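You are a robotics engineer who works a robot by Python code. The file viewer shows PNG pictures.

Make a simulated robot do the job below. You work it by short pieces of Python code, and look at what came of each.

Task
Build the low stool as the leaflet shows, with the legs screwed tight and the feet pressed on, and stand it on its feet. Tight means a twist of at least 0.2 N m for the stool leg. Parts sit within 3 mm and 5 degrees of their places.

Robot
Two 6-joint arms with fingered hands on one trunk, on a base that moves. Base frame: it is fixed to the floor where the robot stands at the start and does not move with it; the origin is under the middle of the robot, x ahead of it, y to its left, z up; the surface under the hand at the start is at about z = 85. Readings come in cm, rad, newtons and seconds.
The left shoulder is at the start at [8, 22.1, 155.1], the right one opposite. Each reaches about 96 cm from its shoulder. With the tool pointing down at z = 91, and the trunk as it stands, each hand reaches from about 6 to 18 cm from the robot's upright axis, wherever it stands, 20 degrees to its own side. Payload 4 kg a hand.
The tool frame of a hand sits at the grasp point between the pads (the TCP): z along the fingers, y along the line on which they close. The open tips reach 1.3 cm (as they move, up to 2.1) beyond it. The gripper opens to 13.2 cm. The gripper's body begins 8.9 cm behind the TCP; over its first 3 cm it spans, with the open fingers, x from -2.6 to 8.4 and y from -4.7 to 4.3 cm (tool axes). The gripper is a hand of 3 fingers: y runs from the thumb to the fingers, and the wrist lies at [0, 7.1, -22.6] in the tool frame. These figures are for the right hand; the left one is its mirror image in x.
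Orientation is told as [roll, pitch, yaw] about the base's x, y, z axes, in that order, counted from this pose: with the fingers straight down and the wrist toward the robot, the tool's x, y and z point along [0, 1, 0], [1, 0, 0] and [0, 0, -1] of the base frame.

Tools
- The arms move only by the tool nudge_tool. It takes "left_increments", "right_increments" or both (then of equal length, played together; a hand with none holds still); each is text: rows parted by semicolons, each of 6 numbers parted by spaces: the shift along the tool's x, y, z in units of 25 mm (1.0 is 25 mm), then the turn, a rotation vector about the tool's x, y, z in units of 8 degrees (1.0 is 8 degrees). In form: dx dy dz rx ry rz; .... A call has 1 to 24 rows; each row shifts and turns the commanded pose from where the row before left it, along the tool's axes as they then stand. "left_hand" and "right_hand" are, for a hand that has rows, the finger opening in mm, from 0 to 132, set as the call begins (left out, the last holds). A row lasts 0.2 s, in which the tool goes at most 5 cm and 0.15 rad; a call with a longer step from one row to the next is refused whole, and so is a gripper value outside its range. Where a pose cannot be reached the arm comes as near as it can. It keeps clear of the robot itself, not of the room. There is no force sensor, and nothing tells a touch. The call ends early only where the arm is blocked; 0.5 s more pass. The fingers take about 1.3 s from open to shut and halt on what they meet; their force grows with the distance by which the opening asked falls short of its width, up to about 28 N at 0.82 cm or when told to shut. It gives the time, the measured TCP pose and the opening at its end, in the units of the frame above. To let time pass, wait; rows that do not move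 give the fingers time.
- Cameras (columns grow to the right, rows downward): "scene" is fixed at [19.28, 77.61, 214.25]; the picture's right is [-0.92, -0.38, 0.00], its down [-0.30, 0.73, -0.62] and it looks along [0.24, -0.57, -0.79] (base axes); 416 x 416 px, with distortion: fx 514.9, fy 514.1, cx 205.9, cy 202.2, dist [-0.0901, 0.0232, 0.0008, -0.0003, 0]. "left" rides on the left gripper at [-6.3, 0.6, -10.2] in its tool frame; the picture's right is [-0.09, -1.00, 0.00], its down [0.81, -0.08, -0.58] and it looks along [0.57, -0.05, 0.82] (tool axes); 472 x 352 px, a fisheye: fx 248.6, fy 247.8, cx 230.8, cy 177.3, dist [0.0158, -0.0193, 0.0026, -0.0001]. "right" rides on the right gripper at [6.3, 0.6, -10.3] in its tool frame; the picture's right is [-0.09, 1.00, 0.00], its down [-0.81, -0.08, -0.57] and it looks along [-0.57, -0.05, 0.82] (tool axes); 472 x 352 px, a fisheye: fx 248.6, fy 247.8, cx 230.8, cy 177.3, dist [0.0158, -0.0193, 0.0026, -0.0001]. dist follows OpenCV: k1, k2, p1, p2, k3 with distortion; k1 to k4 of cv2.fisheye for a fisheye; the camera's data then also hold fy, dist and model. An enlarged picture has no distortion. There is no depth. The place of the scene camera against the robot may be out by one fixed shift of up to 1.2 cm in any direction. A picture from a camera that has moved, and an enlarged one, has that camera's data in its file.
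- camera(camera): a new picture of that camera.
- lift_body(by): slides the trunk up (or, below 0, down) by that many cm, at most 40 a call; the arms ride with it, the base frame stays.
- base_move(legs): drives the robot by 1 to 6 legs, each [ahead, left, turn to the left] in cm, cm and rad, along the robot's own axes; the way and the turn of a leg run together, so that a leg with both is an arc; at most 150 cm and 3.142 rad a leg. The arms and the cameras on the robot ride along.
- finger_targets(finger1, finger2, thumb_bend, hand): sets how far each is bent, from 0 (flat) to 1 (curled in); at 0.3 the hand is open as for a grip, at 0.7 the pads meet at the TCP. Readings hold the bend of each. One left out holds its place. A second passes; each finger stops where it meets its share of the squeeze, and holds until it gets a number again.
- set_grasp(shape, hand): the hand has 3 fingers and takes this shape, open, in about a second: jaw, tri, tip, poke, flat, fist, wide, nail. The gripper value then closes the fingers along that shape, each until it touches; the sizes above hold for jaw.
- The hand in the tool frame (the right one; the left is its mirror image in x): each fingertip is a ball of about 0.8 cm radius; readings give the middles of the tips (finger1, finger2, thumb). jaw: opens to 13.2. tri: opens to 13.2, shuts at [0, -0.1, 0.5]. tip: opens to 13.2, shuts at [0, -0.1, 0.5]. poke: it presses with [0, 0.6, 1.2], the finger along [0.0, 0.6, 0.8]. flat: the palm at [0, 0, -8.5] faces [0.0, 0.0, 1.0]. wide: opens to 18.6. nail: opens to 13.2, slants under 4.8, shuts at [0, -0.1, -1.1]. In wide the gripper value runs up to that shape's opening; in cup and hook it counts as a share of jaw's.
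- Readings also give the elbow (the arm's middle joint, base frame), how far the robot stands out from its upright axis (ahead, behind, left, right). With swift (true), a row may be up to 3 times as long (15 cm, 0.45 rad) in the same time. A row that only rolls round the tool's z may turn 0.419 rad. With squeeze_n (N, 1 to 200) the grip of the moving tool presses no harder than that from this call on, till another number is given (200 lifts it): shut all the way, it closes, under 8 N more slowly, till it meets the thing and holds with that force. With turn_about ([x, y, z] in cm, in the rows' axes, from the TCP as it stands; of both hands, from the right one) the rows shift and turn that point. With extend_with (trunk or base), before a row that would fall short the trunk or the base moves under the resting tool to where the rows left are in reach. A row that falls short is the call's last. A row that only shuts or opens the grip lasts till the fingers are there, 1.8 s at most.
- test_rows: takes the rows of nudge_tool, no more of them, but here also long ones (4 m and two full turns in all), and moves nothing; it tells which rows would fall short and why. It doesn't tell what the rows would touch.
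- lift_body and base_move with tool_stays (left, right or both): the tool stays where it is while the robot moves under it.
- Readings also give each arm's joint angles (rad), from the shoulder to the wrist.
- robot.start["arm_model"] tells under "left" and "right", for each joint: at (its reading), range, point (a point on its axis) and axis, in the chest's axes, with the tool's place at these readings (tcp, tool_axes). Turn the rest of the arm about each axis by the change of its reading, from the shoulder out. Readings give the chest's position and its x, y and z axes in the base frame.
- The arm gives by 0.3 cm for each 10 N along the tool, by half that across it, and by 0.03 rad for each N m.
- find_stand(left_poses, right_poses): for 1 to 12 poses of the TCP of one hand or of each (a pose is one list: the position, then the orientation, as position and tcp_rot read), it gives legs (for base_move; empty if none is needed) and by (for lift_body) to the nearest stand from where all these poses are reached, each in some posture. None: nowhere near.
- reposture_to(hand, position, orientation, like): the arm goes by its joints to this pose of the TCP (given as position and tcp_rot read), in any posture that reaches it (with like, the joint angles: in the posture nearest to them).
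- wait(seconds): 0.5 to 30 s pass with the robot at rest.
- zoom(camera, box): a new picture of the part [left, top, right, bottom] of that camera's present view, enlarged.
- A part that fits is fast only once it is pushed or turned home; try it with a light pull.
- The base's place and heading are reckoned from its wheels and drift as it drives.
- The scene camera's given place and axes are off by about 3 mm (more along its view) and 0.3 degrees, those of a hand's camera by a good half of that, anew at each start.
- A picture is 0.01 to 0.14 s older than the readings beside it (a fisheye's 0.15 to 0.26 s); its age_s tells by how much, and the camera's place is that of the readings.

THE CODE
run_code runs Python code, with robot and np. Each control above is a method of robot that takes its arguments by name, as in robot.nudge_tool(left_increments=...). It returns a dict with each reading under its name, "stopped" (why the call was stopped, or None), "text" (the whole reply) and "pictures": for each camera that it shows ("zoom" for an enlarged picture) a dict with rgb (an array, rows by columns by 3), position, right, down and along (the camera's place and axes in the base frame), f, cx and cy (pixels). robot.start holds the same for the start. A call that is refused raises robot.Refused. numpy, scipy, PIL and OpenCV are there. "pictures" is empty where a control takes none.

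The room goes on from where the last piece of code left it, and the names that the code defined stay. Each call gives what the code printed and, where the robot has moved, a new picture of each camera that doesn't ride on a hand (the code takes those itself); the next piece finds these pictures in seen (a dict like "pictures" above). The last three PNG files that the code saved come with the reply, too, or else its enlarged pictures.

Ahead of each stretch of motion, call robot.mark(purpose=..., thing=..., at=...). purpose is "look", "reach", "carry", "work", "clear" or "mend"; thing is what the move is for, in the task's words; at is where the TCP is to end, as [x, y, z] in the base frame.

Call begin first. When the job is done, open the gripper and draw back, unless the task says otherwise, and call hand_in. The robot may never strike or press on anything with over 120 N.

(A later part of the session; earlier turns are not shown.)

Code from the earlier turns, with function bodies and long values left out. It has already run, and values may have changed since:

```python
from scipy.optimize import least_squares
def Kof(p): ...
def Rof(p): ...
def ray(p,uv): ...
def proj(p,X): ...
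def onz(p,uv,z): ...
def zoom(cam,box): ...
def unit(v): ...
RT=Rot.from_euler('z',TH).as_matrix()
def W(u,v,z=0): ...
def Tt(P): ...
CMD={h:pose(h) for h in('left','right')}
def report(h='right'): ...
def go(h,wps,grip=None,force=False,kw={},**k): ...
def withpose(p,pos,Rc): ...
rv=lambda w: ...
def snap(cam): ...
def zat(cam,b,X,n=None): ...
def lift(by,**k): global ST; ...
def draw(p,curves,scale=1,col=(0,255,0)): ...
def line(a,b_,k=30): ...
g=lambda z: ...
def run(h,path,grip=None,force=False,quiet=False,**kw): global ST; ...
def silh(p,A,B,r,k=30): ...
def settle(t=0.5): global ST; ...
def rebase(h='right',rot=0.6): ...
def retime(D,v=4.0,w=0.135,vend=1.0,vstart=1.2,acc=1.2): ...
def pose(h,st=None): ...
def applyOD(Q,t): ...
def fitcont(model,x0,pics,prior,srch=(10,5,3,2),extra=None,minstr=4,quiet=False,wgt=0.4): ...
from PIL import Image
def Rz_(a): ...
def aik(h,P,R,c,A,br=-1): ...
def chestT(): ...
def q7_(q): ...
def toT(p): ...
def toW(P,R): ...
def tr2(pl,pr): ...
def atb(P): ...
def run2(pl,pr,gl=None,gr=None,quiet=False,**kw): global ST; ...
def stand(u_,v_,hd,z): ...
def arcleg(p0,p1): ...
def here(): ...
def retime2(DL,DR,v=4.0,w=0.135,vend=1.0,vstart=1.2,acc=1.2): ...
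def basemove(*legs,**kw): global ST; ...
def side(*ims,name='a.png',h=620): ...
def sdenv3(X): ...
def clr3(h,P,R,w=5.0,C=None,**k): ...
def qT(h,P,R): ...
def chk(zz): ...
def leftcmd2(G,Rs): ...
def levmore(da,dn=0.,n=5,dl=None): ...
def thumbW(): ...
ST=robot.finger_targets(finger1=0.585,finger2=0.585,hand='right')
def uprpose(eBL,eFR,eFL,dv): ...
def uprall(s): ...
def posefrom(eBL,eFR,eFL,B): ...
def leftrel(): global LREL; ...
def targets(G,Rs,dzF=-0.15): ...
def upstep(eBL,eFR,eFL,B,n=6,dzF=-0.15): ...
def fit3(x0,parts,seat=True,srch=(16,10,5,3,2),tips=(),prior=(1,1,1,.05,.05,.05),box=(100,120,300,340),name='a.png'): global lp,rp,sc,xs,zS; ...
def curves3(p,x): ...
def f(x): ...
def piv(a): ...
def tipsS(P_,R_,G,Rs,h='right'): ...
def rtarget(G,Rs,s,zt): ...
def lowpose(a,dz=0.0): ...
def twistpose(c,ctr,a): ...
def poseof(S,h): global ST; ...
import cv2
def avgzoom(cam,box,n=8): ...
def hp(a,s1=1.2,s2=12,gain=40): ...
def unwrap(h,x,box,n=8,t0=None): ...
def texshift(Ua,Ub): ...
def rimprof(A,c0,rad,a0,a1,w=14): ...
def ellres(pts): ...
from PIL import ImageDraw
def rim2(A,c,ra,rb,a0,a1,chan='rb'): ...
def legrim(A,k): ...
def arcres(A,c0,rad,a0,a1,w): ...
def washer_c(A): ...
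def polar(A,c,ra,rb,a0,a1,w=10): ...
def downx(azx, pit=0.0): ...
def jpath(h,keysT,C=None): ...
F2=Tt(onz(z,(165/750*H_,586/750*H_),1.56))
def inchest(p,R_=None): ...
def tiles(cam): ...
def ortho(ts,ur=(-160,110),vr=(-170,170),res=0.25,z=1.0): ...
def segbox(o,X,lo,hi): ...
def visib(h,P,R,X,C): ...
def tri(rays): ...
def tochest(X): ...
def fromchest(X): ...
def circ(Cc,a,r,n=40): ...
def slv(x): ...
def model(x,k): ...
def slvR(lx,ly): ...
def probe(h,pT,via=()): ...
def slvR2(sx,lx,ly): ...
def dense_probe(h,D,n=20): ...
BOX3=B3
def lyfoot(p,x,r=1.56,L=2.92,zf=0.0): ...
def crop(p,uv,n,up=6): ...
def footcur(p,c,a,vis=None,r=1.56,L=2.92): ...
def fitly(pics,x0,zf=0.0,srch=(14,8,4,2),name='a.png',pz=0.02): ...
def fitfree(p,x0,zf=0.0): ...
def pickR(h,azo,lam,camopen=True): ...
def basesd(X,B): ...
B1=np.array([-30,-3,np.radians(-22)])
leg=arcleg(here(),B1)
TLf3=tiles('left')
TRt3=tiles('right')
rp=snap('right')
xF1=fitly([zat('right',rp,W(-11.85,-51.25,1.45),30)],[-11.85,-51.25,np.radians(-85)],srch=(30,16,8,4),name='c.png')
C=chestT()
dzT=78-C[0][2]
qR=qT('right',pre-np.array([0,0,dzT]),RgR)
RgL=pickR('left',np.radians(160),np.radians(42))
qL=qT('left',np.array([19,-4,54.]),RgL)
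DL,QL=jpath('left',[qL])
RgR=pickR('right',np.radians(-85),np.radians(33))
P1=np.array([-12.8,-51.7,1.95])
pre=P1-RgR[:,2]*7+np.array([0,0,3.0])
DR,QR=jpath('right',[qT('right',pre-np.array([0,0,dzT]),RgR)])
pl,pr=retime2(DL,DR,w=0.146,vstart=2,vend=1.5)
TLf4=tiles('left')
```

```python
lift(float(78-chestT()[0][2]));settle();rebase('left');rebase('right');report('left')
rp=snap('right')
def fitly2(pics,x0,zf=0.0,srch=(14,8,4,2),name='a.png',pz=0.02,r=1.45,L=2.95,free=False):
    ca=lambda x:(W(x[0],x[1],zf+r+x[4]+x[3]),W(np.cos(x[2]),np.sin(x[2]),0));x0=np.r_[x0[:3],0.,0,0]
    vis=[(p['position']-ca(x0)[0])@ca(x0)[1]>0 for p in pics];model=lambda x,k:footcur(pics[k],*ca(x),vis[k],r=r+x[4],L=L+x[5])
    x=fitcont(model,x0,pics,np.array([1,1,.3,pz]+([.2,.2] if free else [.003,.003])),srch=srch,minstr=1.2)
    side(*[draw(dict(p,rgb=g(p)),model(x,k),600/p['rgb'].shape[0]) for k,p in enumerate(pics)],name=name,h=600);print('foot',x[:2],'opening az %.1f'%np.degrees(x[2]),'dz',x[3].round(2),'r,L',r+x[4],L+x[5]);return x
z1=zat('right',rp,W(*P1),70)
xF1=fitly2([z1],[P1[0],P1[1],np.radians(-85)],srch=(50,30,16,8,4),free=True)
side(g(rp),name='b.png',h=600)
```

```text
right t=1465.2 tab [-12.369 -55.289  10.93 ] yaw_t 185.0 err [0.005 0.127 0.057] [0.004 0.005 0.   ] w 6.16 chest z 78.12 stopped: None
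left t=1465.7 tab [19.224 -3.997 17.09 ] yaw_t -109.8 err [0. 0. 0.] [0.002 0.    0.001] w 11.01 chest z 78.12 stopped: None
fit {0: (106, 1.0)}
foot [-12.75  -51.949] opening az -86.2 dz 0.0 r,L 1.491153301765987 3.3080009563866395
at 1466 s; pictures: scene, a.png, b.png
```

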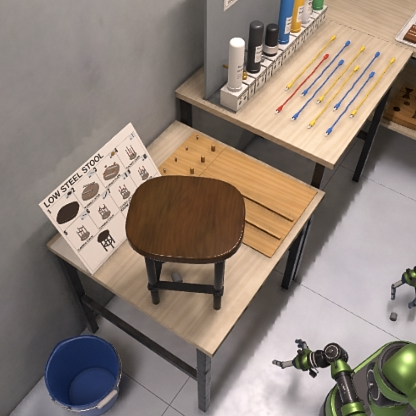

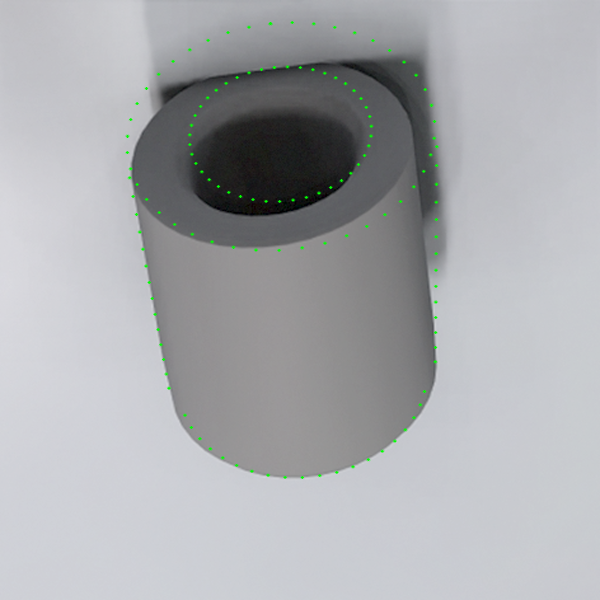

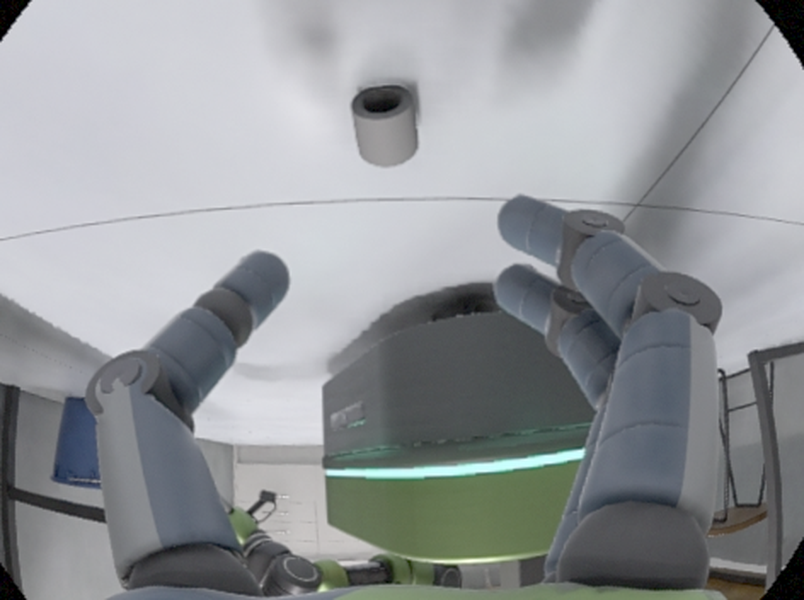

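```python
def fitly3(pics,x0,zf=0.0,srch=(14,8,4,2),name='a.png',pz=0.05,za=1.27):
    ca=lambda x:(W(x[0],x[1],zf+za+x[3]),W(np.cos(x[2]),np.sin(x[2]),0));x0=np.r_[x0[:3],0.]
    vis=[(p['position']-ca(x0)[0])@ca(x0)[1]>0 for p in pics]
    def curs(x,k): return footcur(pics[k],*ca(x),vis[k])
    keep=[[np.where(c[:,2]>zf+0.25)[0] for c in curs(x0,k)] for k in range(len(pics))]
    model=lambda x,k:[c[i] for c,i in zip(curs(x,k)[:4],keep[k]) if len(i)>3]
    x=fitcont(model,x0,pics,np.array([1,1,.3,pz]),srch=srch,minstr=1.2)
    side(*[draw(dict(p,rgb=g(p)),model(x,k),600/p['rgb'].shape[0]) for k,p in enumerate(pics)],name=name,h=600);print('foot',x[:2],'opening az %.1f'%np.degrees(x[2]),'axis height',(za+x[3]).round(2));return x
xF1=fitly3([z1],[-12.65,-51.6,np.radians(-80)],srch=(40,24,12,6,3),pz=0.3)
```

```text
fit {0: (62, 0.82)}
foot [-12.765 -51.499] opening az -88.0 axis height 1.22
at 1466 s; pictures: a.png
```

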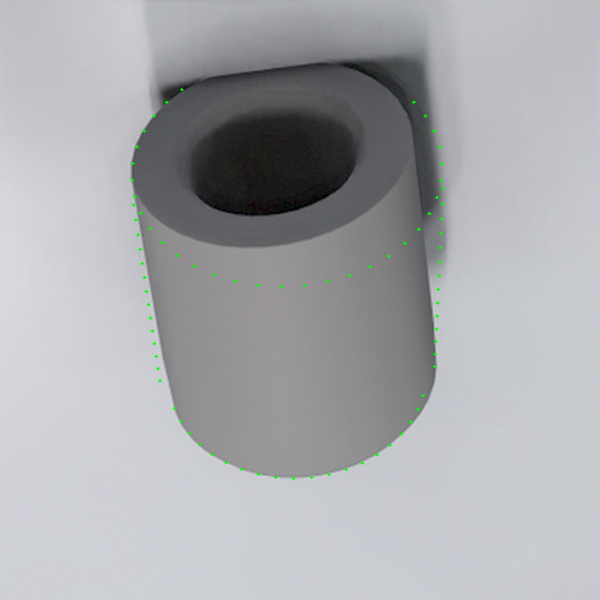

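```python
k=z1['rgb'].shape[0]/600
rimp=np.array([(133,170),(150,122),(185,89),(335,63),(375,75),(405,105),(412,135),(395,185),(340,228),(250,247),(180,232),(142,200)])*k
silp=np.array([(139,215),(172,395),(414,150),(436,345)])*k;endp=np.array([(200,447),(295,477),(380,455),(425,405)])*k
def ca5(x): return W(x[0],x[1],x[2]),W(np.cos(x[3])*np.cos(x[4]),np.sin(x[3])*np.cos(x[4]),np.sin(x[4]))
def dcurve(uv,pts):
    a=pts[:-1];d=pts[1:]-a;t=np.clip(((uv[:,None]-a)*d).sum(2)/np.maximum((d*d).sum(1),1e-9),0,1);return np.linalg.norm(uv[:,None]-a-t[...,None]*d,axis=2).min(1)
def f(x):
    c,a=ca5(x);r,L=x[5],x[6];O=c+a*L/2;B=c-a*L/2;s1,s2=silh(z1,O+a,B-a,r,5)
    ch=onz(z1,np.array([(185,89),(335,63)])*k,0.0)
    return np.r_[dcurve(rimp,proj(z1,circ(O,a,r,120))),np.minimum(dcurve(silp,proj(z1,s1)),dcurve(silp,proj(z1,s2))),dcurve(endp,proj(z1,circ(B+a*0.15,a,r-0.04,120))),20*((ch-O)@a)]
r_=least_squares(f,[-12.7,-51.6,1.3,np.radians(-80),-0.1,1.45,2.9]);x5=r_.x;print(x5,np.degrees(x5[3:5]),np.abs(r_.fun).round(1))
c,a=ca5(x5);side(draw(dict(z1,rgb=g(z1)),footcur(z1,c,a,True,r=x5[5],L=x5[6]),1.5),name='a.png',h=700)
```

```text
[-12.746 -51.625   1.378  -1.457  -0.121   1.42    3.094] [-83.498  -6.945] [2.8 1.6 0.6 0.4 1.7 0.8 3.1 1.  1.3 1.1 0.5 2.1 0.5 4.9 2.3 4.9 2.  1.6 0.3 0.7 0.7 0.7]
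at 1466 s; pictures: a.png
```

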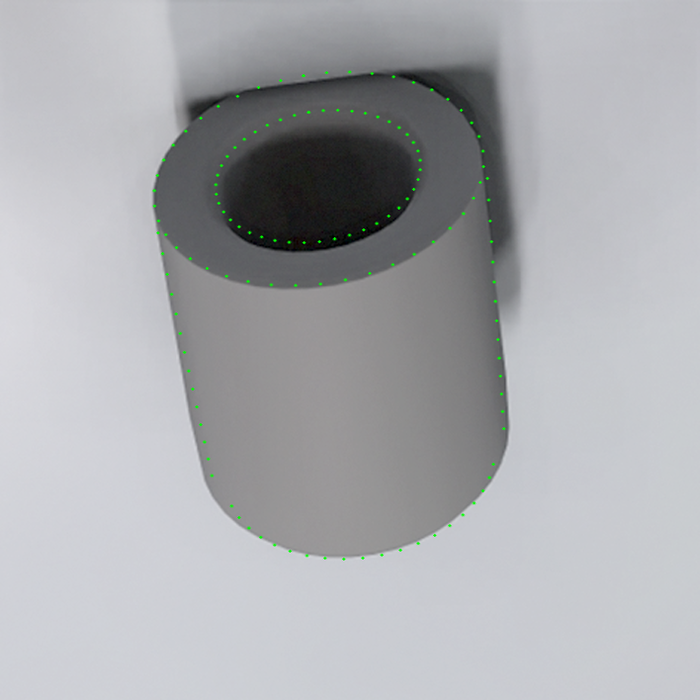

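```python
def graspP(R_,ctr,H): p=np.array(ctr,float)-R_[:,2]*0.45;p[2]=H;return p
RgR=pickR('right',x5[3],np.radians(35));Pg=graspP(RgR,x5[:3],1.97)
go('right',[toW(Pg-RgR[:,2]*2.5+np.array([0,0,0.8]),RgR),toW(Pg,RgR)],grip=50,v=2.5,vend=0.4,blend=1.5,acc=0.6);settle();report('right')
rp=snap('right');side(g(rp),name='b.png',h=600)
```

```text
right t=1467.2 tab [-12.819 -51.764   2.11 ] yaw_t 186.1 err [-0.102  0.118  0.14 ] [-0.    -0.006 -0.006] w 4.99 chest z 78.13 stopped: None
right t=1467.7 tab [-12.828 -51.766   2.1  ] yaw_t 186.1 err [-0.112  0.116  0.13 ] [-0.002 -0.002 -0.006] w 4.99 chest z 78.12 stopped: None
at 1468 s; pictures: scene, b.png
```

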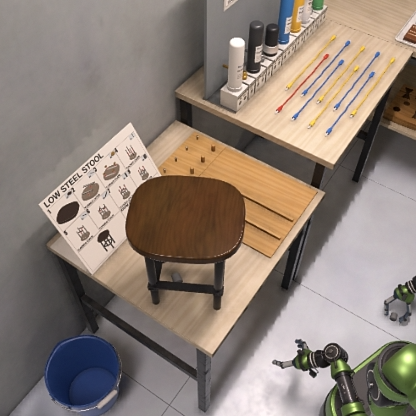

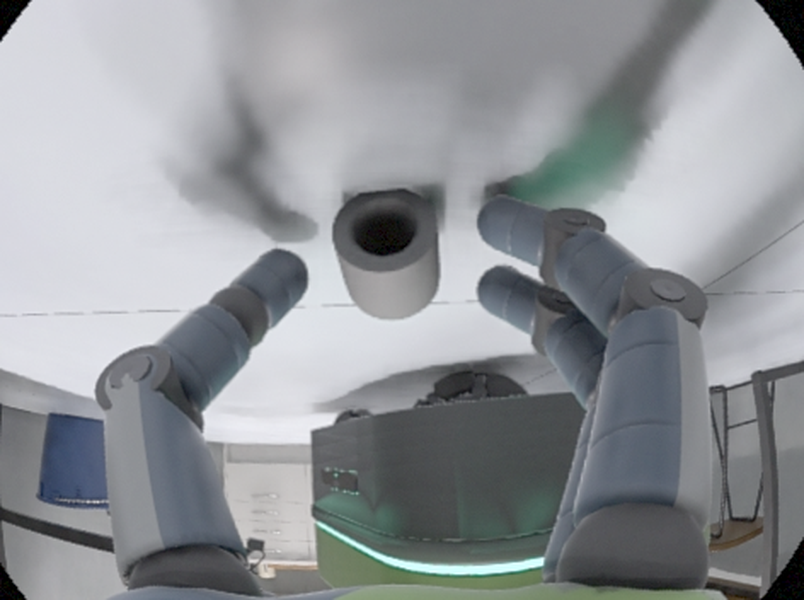

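```python
c=toT(CMD['right']);p=toW(c[0]+np.array([0.08,-0.08,-0.1]),c[1])
run('right',[p,p,p,p,p],grip=0,squeeze_n=14);print(ST['right_fingertips'],ST['right_bend']);settle();report('right');print(ST['right_fingertips'])
rp=snap('right');side(g(rp),g(zoom('right',(170,90,290,210))),name='a.png',h=600)
side(g(zoom('right',(0,190,130,320))),g(zoom('right',(110,200,230,320))),g(zoom('right',(360,150,472,290))),name='b.png',h=600)
```

```text
right t=1469.3 tab [-12.685 -51.803   2.02 ] yaw_t 186.1 err [-0.049  0.159  0.15 ] [ 0.002  0.    -0.007] w 2.78 chest z 78.11 stopped: None
[[1.12, 2.41, 0.31], [-1.2, 2.18, 0.51], [0.0, -1.54, 0.25]] [0.61, 0.62, 0.64]
right t=1469.8 tab [-12.698 -51.837   2.07 ] yaw_t 186.2 err [-0.061  0.125  0.2  ] [ 0.001 -0.007 -0.005] w 2.55 chest z 78.12 stopped: None
[[1.14, 2.41, 0.36], [-1.16, 2.16, 0.56], [0.04, -1.59, 0.26]]
at 1470 s; pictures: scene, a.png, b.png
```

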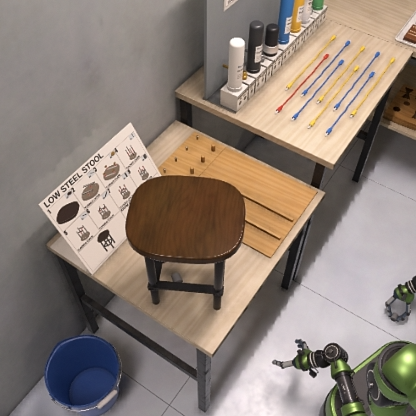

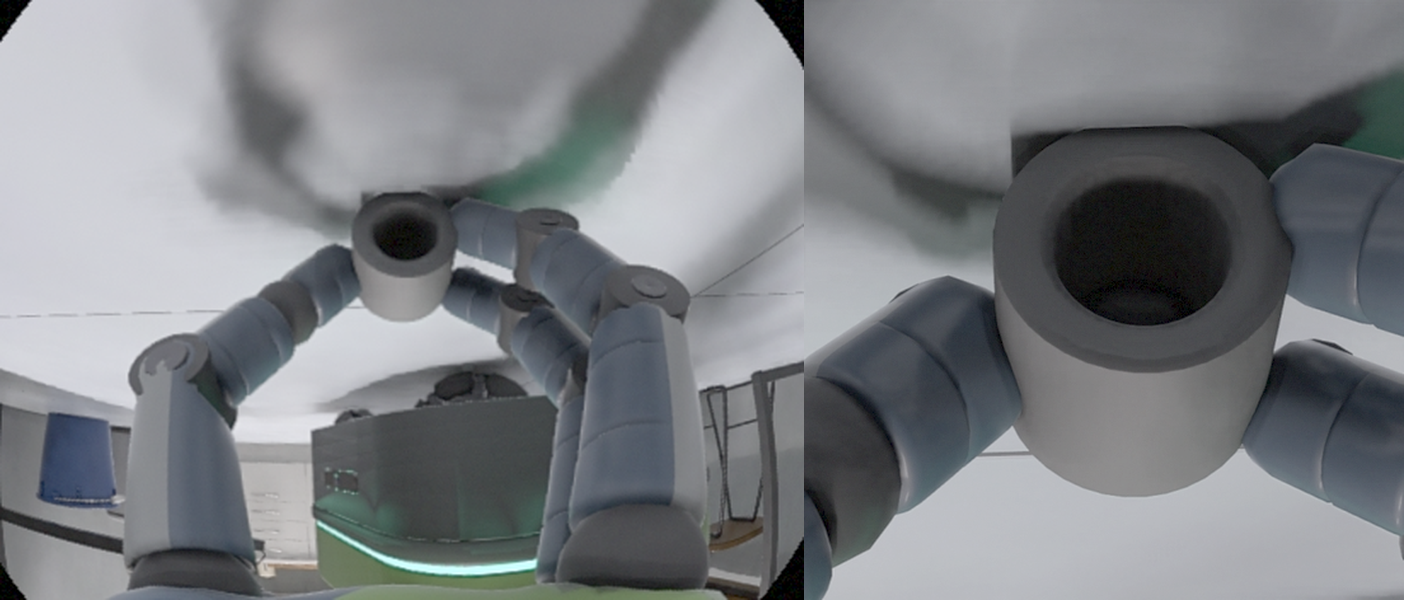

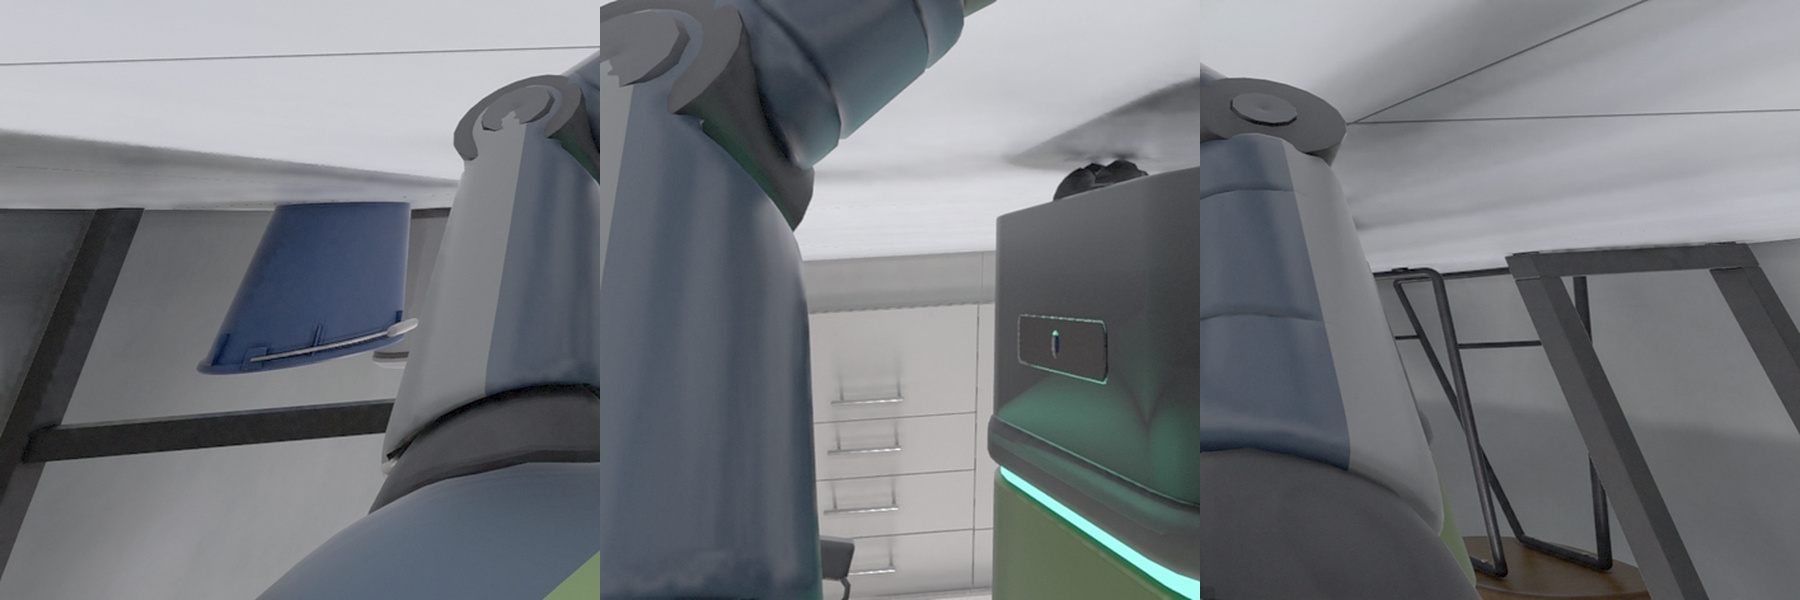

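```python
c=toT(CMD['right'])
robot.mark(purpose='carry',thing='foot, up from the floor',at=atb(W(*(c[0]+[0,0,14]))))
go('right',[toW(c[0]+np.array([0,0,5.]),c[1]),toW(c[0]+np.array([-1,-2,14.]),c[1])],vstart=0.6);settle();print(ST['right_width'])
lp=snap('left');rp=snap('right')
Z4=TLf4[-1]
def boxc(lo,hi):
    P=np.array([[x_,y_,z_] for x_ in(lo[0],hi[0]) for y_ in(lo[1],hi[1]) for z_ in(lo[2],hi[2])],float)@RT.T
    return [line(P[i],P[j],40) for i in range(8) for j in range(i+1,8) if bin(i^j).count('1')==1]
def front(p,cs): return [c[((c-p['position'])@Rof(p))[:,2]>1] for c in cs if (((c-p['position'])@Rof(p))[:,2]>1).sum()>2]
cs=sum([boxc(*BOX3[i]) for i in(0,2,8,9)],[])
Z5=withpose(zoom('left',(0,0,472,352)),lp['position'],Rof(lp))
side(draw(dict(Z4,rgb=g(Z4)),front(Z4,cs),2.2),name='a.png',h=1040);side(draw(dict(Z5,rgb=g(Z5)),front(Z5,cs),2.2),name='b.png',h=1040)
```

```text
right t=1471.6 tab [-13.699 -53.991  15.98 ] yaw_t 186.1 err [-0.063 -0.029  0.11 ] [-0.003 -0.004 -0.006] w 2.36 chest z 78.12 stopped: None
2.39
at 1472 s; pictures: scene, a.png, b.png
```

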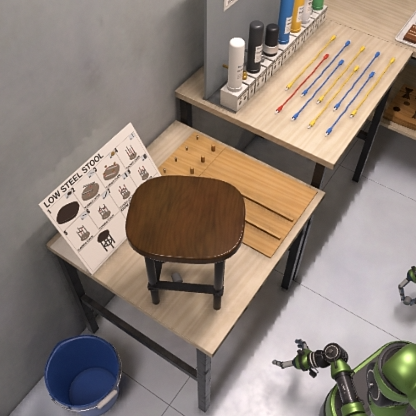

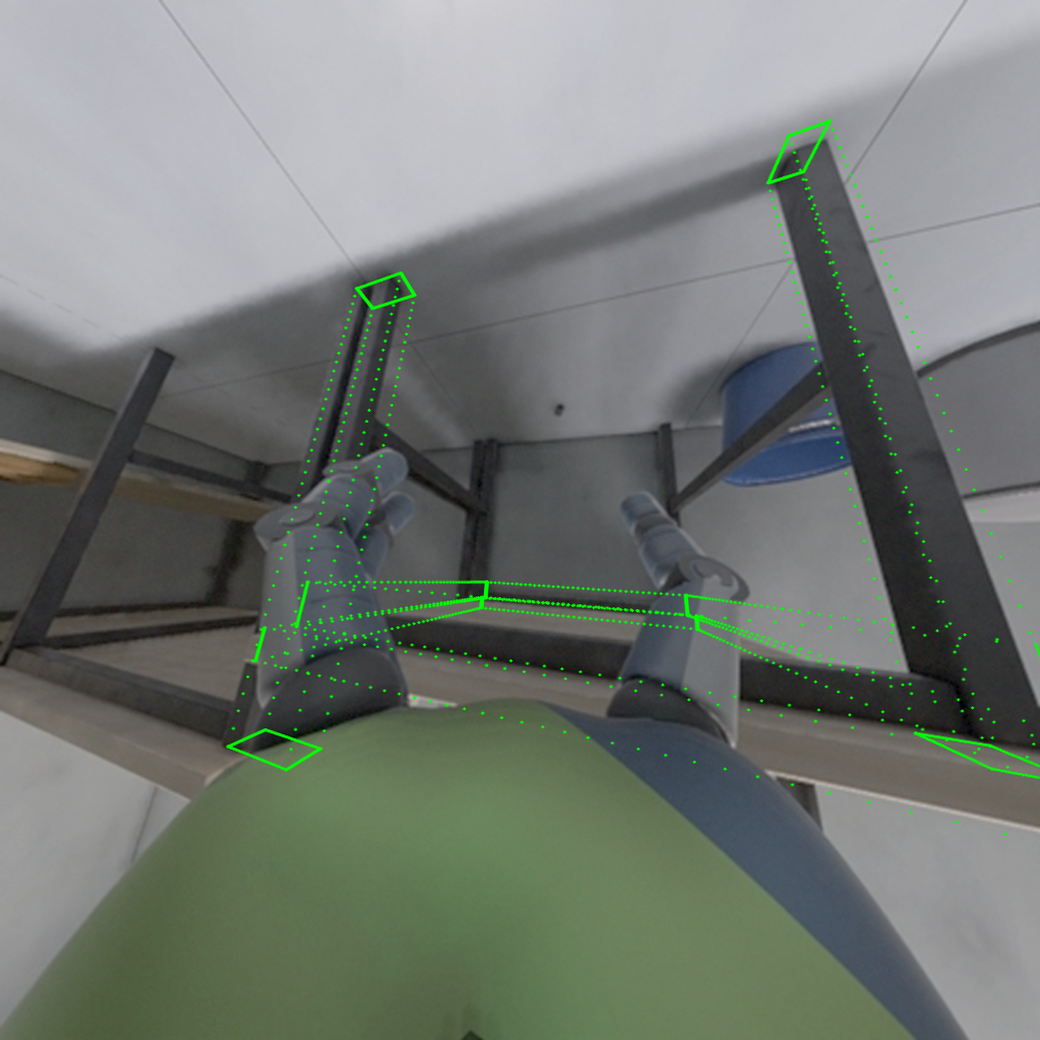

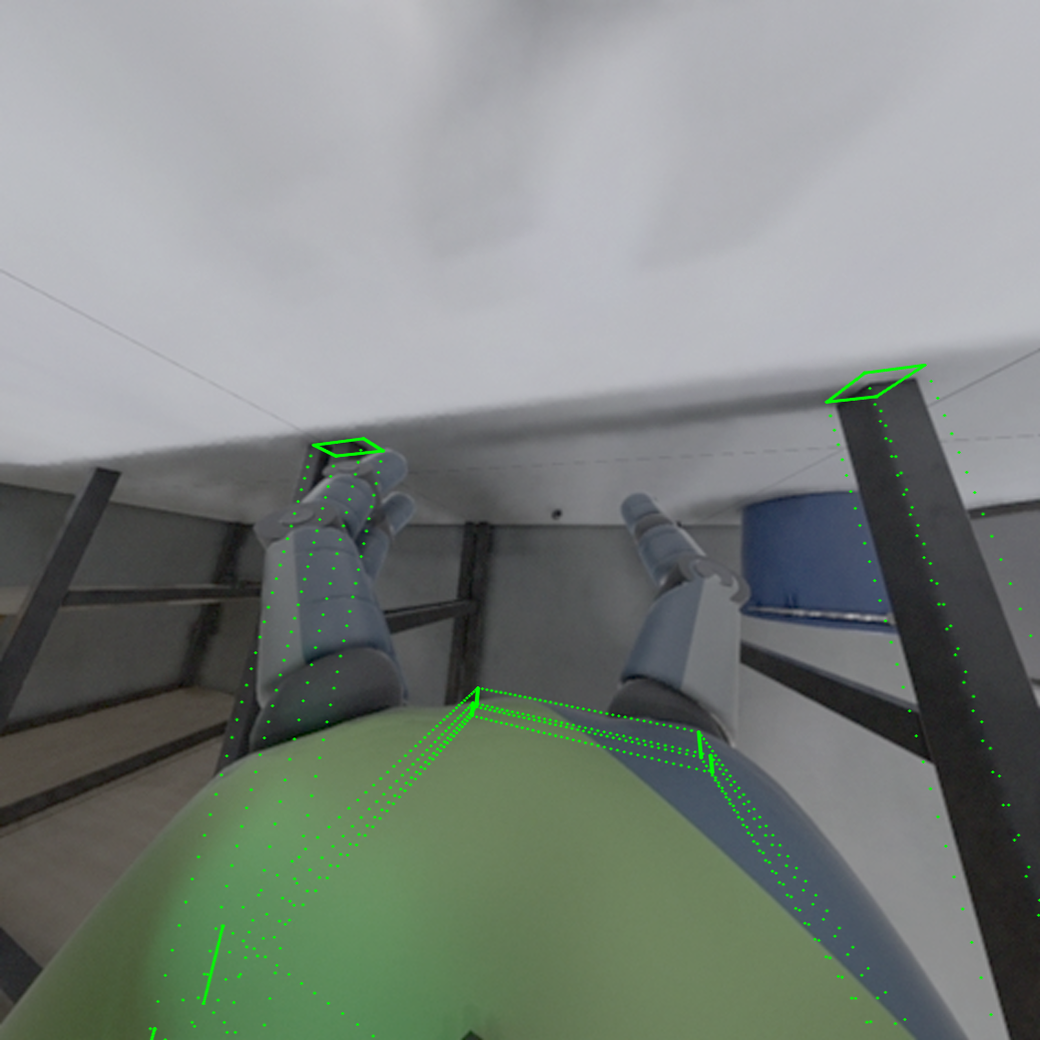

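```python
def rect(ts,O,e1,e2,n1,n2,res):
    a,b_=np.meshgrid(np.arange(n1)*res,np.arange(n2)*res);X=(np.array(O,float)+a[...,None]*np.array(e1)+b_[...,None]*np.array(e2)).reshape(-1,3)@RT.T
    img=np.zeros(a.shape+(3,),np.uint8);best=np.zeros(a.shape)
    for t in ts:
        c=(X-t['position'])@Rof(t);K=Kof(t);uv=np.c_[K[0,0]*c[:,0]/np.maximum(c[:,2],1)+K[0,2],K[1,1]*c[:,1]/np.maximum(c[:,2],1)+K[1,2]].reshape(a.shape+(2,)).astype(np.float32)
        h_,w_=t['rgb'].shape[:2];ok=(c[:,2]>1).reshape(a.shape)&(uv[...,0]>0)&(uv[...,0]<w_-1)&(uv[...,1]>0)&(uv[...,1]<h_-1)&(K[0,0]>best)
        img[ok]=cv2.remap(g(t),uv[...,0],uv[...,1],cv2.INTER_LINEAR)[ok];best[ok]=K[0,0]
    return img
def grid(img,l1,l2,step):
    im=Image.fromarray(img);d=ImageDraw.Draw(im)
    for i in range(0,img.shape[1],step):
        for j in range(0,img.shape[0],step): d.point([(i,j),(i+1,j),(i,j+1),(i+1,j+1)],fill=(255,0,0))
        d.text((i+2,2),l1(i),fill=(255,255,0))
    for j in range(0,img.shape[0],step): d.text((2,j+2),l2(j),fill=(255,255,0))
    return im
grid(rect(TLf4,(50,35,0),(0,-1,0),(-1,0,0),1500,400,1/16),lambda i:'%.0f'%(35-i/16),lambda j:'%.0f'%(50-j/16),80).save('a.png')
grid(rect(TLf4,(35.5,35,75),(0,-1,0),(0,0,-1),1500,400,1/16),lambda i:'%.0f'%(35-i/16),lambda j:'%.0f'%(75-j/16),80).save('b.png')
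t4=max([t for t in TLf4[:-1] if (lambda uv:(uv>35).all() and (uv<435).all())(proj(t,W(*F2)))],key=lambda t:t['f']);c4=crop(t4,proj(t4,W(80.5,-9.6,1.4)),66)
c5=zat('left',lp,W(80.5,-9.6,1.4),22);side(g(c4),g(c5),name='c.png',h=600)
```

```text
at 1472 s; pictures: a.png, b.png, c.png
```

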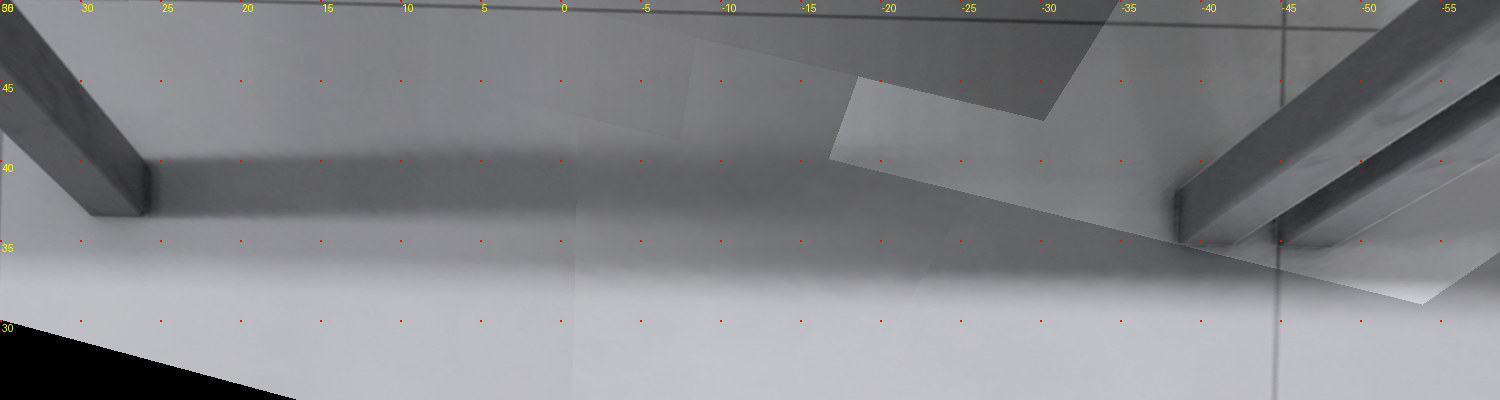

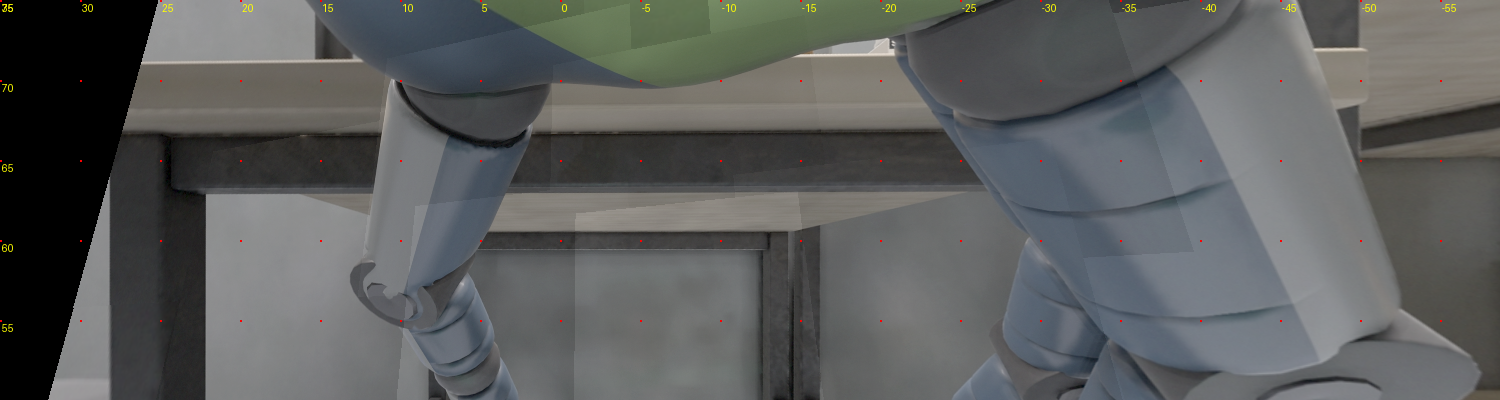

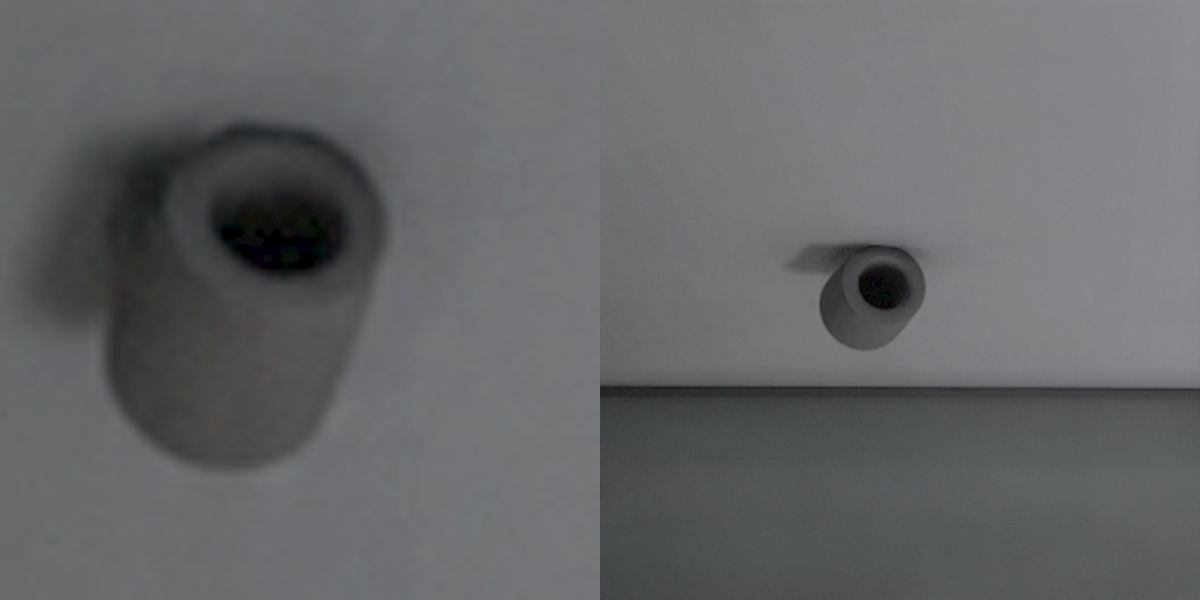

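```python
O2,e=tri([(c4['position'],ray(c4,np.array((276,215))*c4['rgb'].shape[0]/600)),(c5['position'],ray(c5,np.array((884-600,285))*c5['rgb'].shape[0]/600))]);print(Tt(O2),e)
E2,e=tri([(c4['position'],ray(c4,np.array((222,358))*c4['rgb'].shape[0]/600)),(c5['position'],ray(c5,np.array((864-600,306))*c5['rgb'].shape[0]/600))]);print(Tt(E2),e)
print(Tt(onz(c4,np.array((276,215))*c4['rgb'].shape[0]/600,1.2)),Tt(onz(c4,np.array((222,358))*c4['rgb'].shape[0]/600,1.5)))
O2=onz(c4,np.array((276,215))*c4['rgb'].shape[0]/600,1.2);E2=onz(c4,np.array((222,358))*c4['rgb'].shape[0]/600,1.5)
Q=rv([0,0,0.025]);m0=W(35.75,-6.3,0);t_=W(35.6,-5.65,0)-Q@m0;applyOD(Q,t_);O2=Tt(Q@O2+t_);E2=Tt(Q@E2+t_);print(O2,E2,np.degrees(np.arctan2(*(O2-E2)[1::-1])),here())
sc=snap('scene');zs_=withpose(zoom('scene',(260,316,400,416)),sc['position'],Rof(sc))
C=chestT();q,El,Wc,Sh,ex=aik('left',*toT(pose('left')),*C)
cs=[circ(W(*X),unit(sc['position']-W(*X)),r,30) for X,r in((El,6),(Wc,5),(Sh,9),(toT(pose('left'))[0],0.5))]+silh(zs_,W(*El),W(*Wc),3,20)+silh(zs_,W(*El),W(*Sh),4,20)
side(draw(dict(zs_,rgb=g(zs_)),cs,2.5),name='a.png',h=900)
```

```text
[78.524 -9.827  1.526] [np.float64(0.01), np.float64(0.01)]
[ 80.936 -10.789   1.588] [np.float64(0.02), np.float64(0.02)]
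[78.935 -9.867  1.2  ] [ 81.054 -10.784   1.5  ]
[78.86  -8.136  1.2  ] [81.002 -9.     1.5  ] 158.0398750632451 [-29.527  -4.629  -0.368]
at 1472 s; pictures: a.png
```

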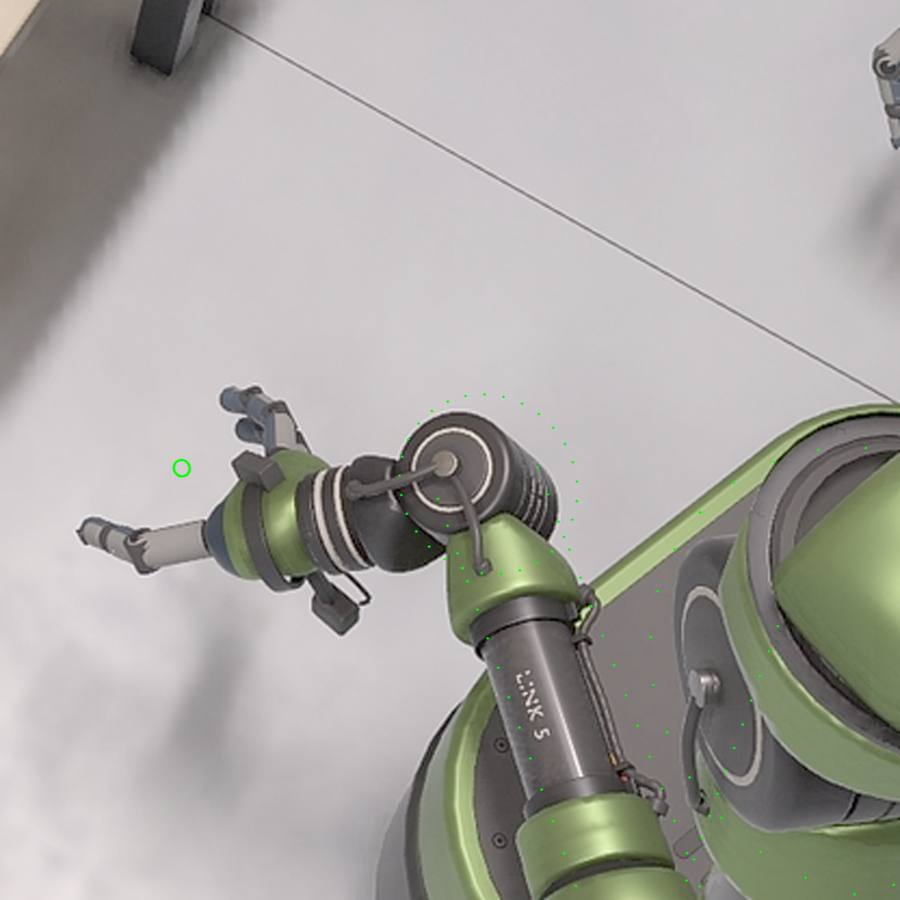

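```python
BOX3[0]=([32.2,-42.3,67],[101,31,70.0]);BOX3[2]=([35.6,-40,63.2],[99,29,67]);BOX3[8]=([35.4,26.3,0],[39.3,30.3,68]);BOX3[9]=([35.4,-47.8,0],[39.3,-37.6,82]);BOX3[1]=([33.5,-41,67],[92,-6.7,72.0])
F2c=(O2+E2)/2;RgL=pickR('left',np.radians(158),np.radians(42));PgL=graspP(RgL,F2c,2.03)
def linkclr(h,P,R,C):
    q,El,Wc,Sh,ex=aik(h,P,R,*C);d=El-Sh;hz=unit(d*[1,1,0]);a=np.arctan2(-d[2],d@hz)+np.radians(6);ax_=hz*np.cos(a)+np.array([0,0,-np.sin(a)])
    X=Sh+np.linspace(0,37,38)[:,None]*ax_;return q.round(2),round(float(np.degrees(a))),round(float(sdenv3(X).min()),1),Sh.round(1),round(float(ex),2)
preL=PgL-RgL[:,2]*6+np.array([0,0,2.5])
for us in(18.5,19.5,20.5,21.5):
    hd=here()[2];Bc=np.array([us,-8.0])-Rz_(np.array(hd))[:2,:2]@[7.5,22.2];Cc=stand(*Bc,hd,74.8)
    print(us,Bc.round(1),linkclr('left',PgL,RgL,Cc),linkclr('left',preL,RgL,Cc)[:3],'base-leg',basesd(np.array([35.4,-37.6]),np.r_[Bc,hd]).round(1))
```

```text
18.5 [  3.5 -26. ] (array([ 0.34,  0.45,  0.46, -1.53, -0.44, -0.34]), 64, 8.9, array([18.5, -8. , 74.8]), 0.0) (array([ 0.37,  0.13,  1.18, -0.83, -0.58, -1.14]), 83, 12.6) base-leg 8.4
19.5 [  4.5 -26. ] (array([ 0.34,  0.38,  0.57, -1.42, -0.45, -0.45]), 68, 8.8, array([19.5, -8. , 74.8]), 0.0) (array([ 0.37,  0.1 ,  1.22, -0.82, -0.58, -1.15]), 84, 11.9) base-leg 7.5
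20.5 [  5.5 -26. ] (array([ 0.34,  0.33,  0.66, -1.36, -0.45, -0.52]), 71, 8.5, array([20.5, -8. , 74.8]), 0.0) (array([ 0.37,  0.07,  1.26, -0.81, -0.59, -1.16]), 86, 11.1) base-leg 6.5
21.5 [  6.5 -26. ] (array([ 0.34,  0.29,  0.73, -1.31, -0.46, -0.58]), 74, 8.0, array([21.5, -8. , 74.8]), 0.0) (array([ 0.37,  0.04,  1.29, -0.81, -0.59, -1.17]), 88, 10.4) base-leg 5.6
at 1472 s; pictures: none, as the robot has not moved
```

```python
hd=here()[2];B2=np.r_[np.array([19.3,-8.0])-Rz_(np.array(hd))[:2,:2]@[7.5,22.2],hd];Cc=stand(*B2,74.8)
qL=q7_(aik('left',preL,RgL,*Cc)[0]);DL,QL=jpath('left',[qL])
for i in(0,100,200,299): print(Tt(DL[i][0]).round(1),clr3('left',*toT(DL[i]),6))
robot.mark(purpose='reach',thing='foot under the table',at=atb(W(*PgL)))
run('left',retime(DL),grip=62)
lift(float(max(74.85-chestT()[0][2],ST['trunk travel left (down, up)'][0]+0.05)))
leg=arcleg(here(),B2);print(leg);basemove(leg);settle();rebase('left');rebase('right');print(ST['text'][:300])
lp=snap('left');sc=snap('scene');z2=zat('left',lp,W(*F2c),70);side(g(lp),g(z2),name='a.png',h=620)
side(g(zoom('scene',(200,220,340,360))),name='b.png',h=800)
```

```text
[19.  -3.8 17.1] (43.9, 15.1, 0.62)
[27.1 -1.5 14. ] (43.9, 12.0, 0.89)
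[35.2  4.5 12.3] (40.8, 10.5, 1.12)
[42.  14.4 12.2] (37.2, 3.9, 1.18)
left t=1474.6 tab [41.966 14.362 12.19 ] yaw_t -112.0 err [-0.023 -0.048 -0.04 ] [-0.003 -0.001 -0.001] w 6.1 chest z 78.12 stopped: None
right t=1475.7 tab [-12.739 -54.433  12.74 ] yaw_t 187.6 err [-0.16   0.098  0.12 ] [ 0.001 -0.005 -0.006] w 2.39 chest z 74.89 stopped: None
[39.393 -7.8    0.   ]
right t=1478.4 tab [ 21.051 -75.943  12.75 ] yaw_t 187.5 err [-0.207  0.001  0.211] [-0.    -0.004 -0.004] w 2.26 chest z 74.81 stopped: None
left t=1478.4 tab [76.048 -7.265  8.97 ] yaw_t -112.3 err [-0.016 -0.075  0.075] [-0.    -0.    -0.002] w 6.1 chest z 74.81 stopped: None
base [  4.383 -25.931  -0.371] chest axes: [[0.8028, -0.5963, -0.0018], [0.5963, 0.8028, 0.0003], [0.0013, -0.0013, 1.0]]
clock: 1478.9
left_position: [72.92, -28.21, 8.97]
left_tcp_rot: [0.732, -0.001, -2.227]
left_width: 6.1
left_shape: jaw
left_bend: [0.51, 0.51, 0.51]
left_fingertips: [[-1.14, 3.8, 0.53], [1.2, 3.97, 0.5], [0.03, -3.93, 0.42]]
left_joint angles: [0.377, 0.096, 0.0, 1.229, -0.81, -0.578, -1.161]
lef
at 1479 s; pictures: scene, a.png, b.png
```

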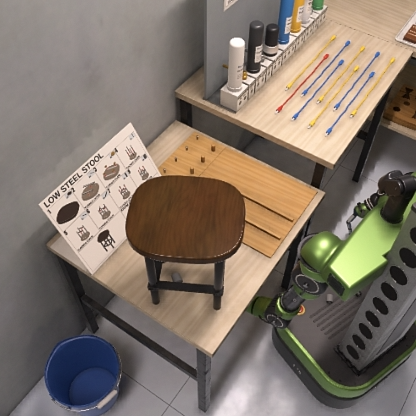

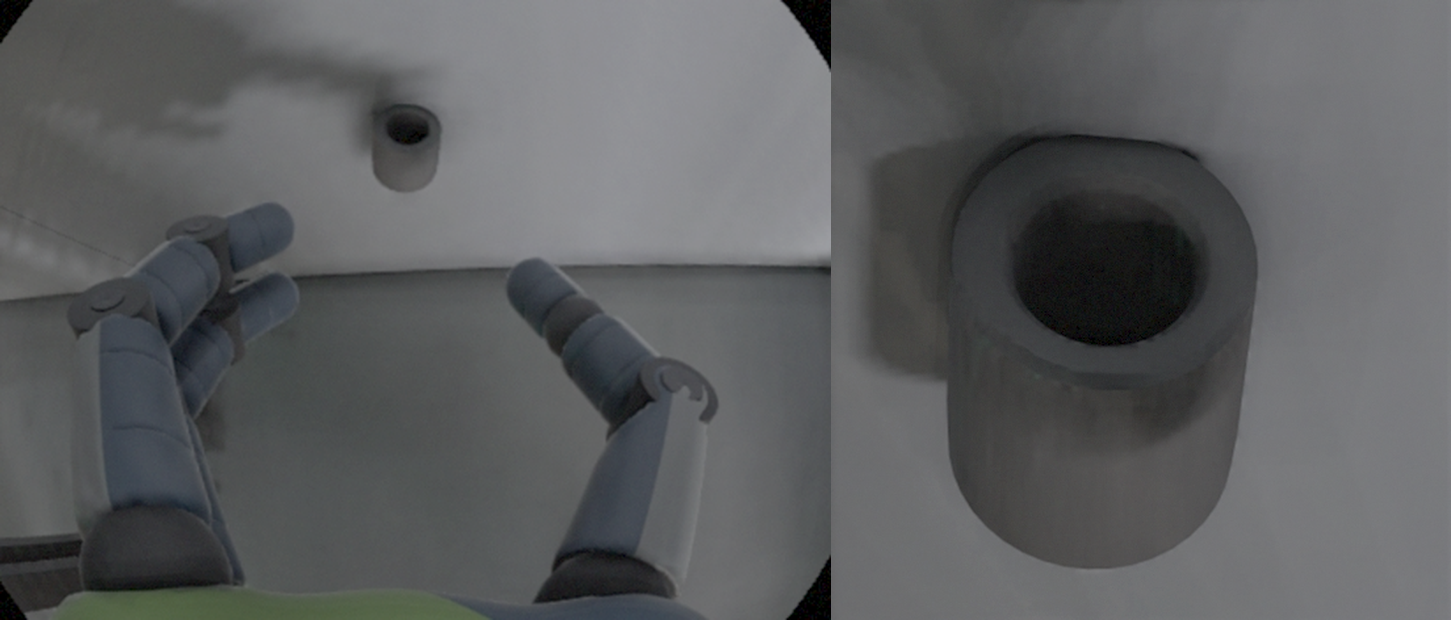

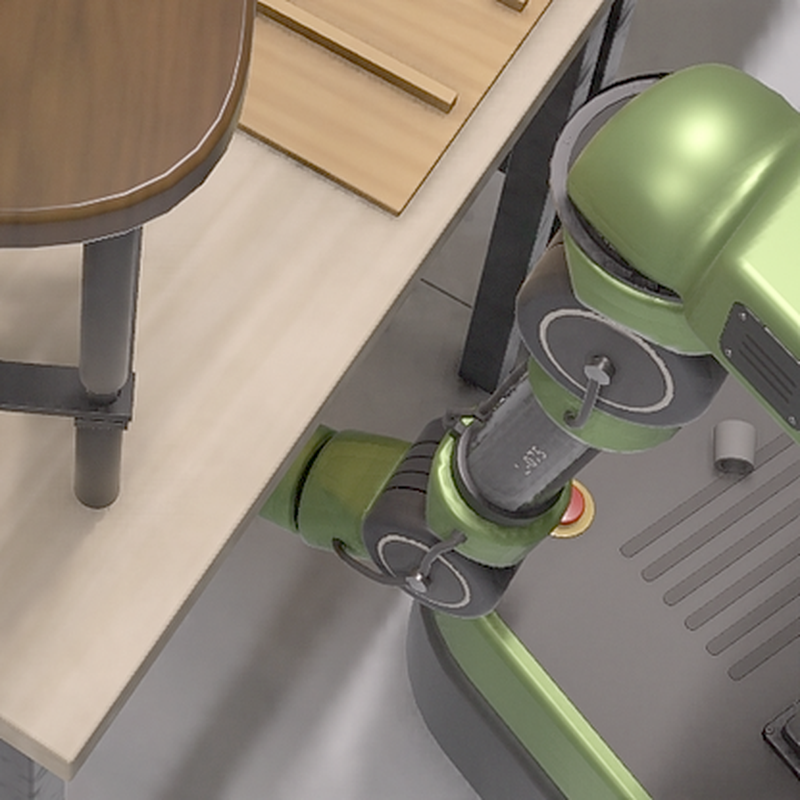

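```python
def fitpts(z1,rimp,silp,endp,cut,x0,size,zf=0.0,name='a.png'):
    k=z1['rgb'].shape[0]/size;rimp,silp,endp=[np.array(a)*k for a in(rimp,silp,endp)]
    def f(x):
        c,a=ca5(x);O=c+a*1.5;B=c-a*1.5;out=[]
        out.append(dcurve(rimp,proj(z1,circ(O,a,1.40,120))));s1,s2=silh(z1,O+a*0.3,B-a*0.3,1.47,5);out.append(0.4*np.minimum(dcurve(silp,proj(z1,s1)),dcurve(silp,proj(z1,s2))))
        out.append(dcurve(endp,proj(z1,circ(B+a*0.15,a,1.48,120))));out.append([(x[2]-zf-1.37)/0.04,(x[4]+0.1)/0.015])
        return np.concatenate(out)
    r_=least_squares(f,x0);x5=r_.x;print(x5,np.degrees(x5[3:5]),np.abs(r_.fun).round(1));c,a=ca5(x5)
    side(draw(dict(z1,rgb=g(z1)),footcur(z1,c,a,True,r=1.43,L=3.0),1.5),name=name,h=600);return x5
x5=fitpts(z2,[(121,258),(135,200),(200,138),(365,155),(410,205),(426,265),(405,330),(340,380),(280,390),(200,365),(140,315)],[(118,330),(117,440),(418,330),(402,460)],[(150,510),(260,570),(350,535)],None,[*F2c[:2],1.37,np.radians(158),-0.1],620)
RgL=pickR('left',x5[3],np.radians(41));PgL=graspP(RgL,x5[:3],2.0);print(PgL,linkclr('left',PgL,RgL,chestT()))
F3=onz(sc,(200+735/800*140,220+447/800*140),26.9);print(tochest(F3))
side(g(zat('scene',sc,F3,20)),g(zoom('scene',(310,270,380,340))),name='b.png',h=600)
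```

```text
[80.231 -9.094  1.379  2.771 -0.036] [158.794  -2.081] [0.4 0.6 2.  0.8 1.  1.1 0.1 1.7 1.8 2.2 0.1 0.5 1.  1.7 1.6 2.9 3.6 1.9 0.2 4.2]
[79.956 -8.987  2.   ] (array([ 0.32,  0.41,  0.53, -1.41, -0.48, -0.45]), 66, 8.5, array([19.5, -8. , 74.8]), 0.0)
[11.3    1.358 26.9  ]
at 1479 s; pictures: a.png, b.png
```

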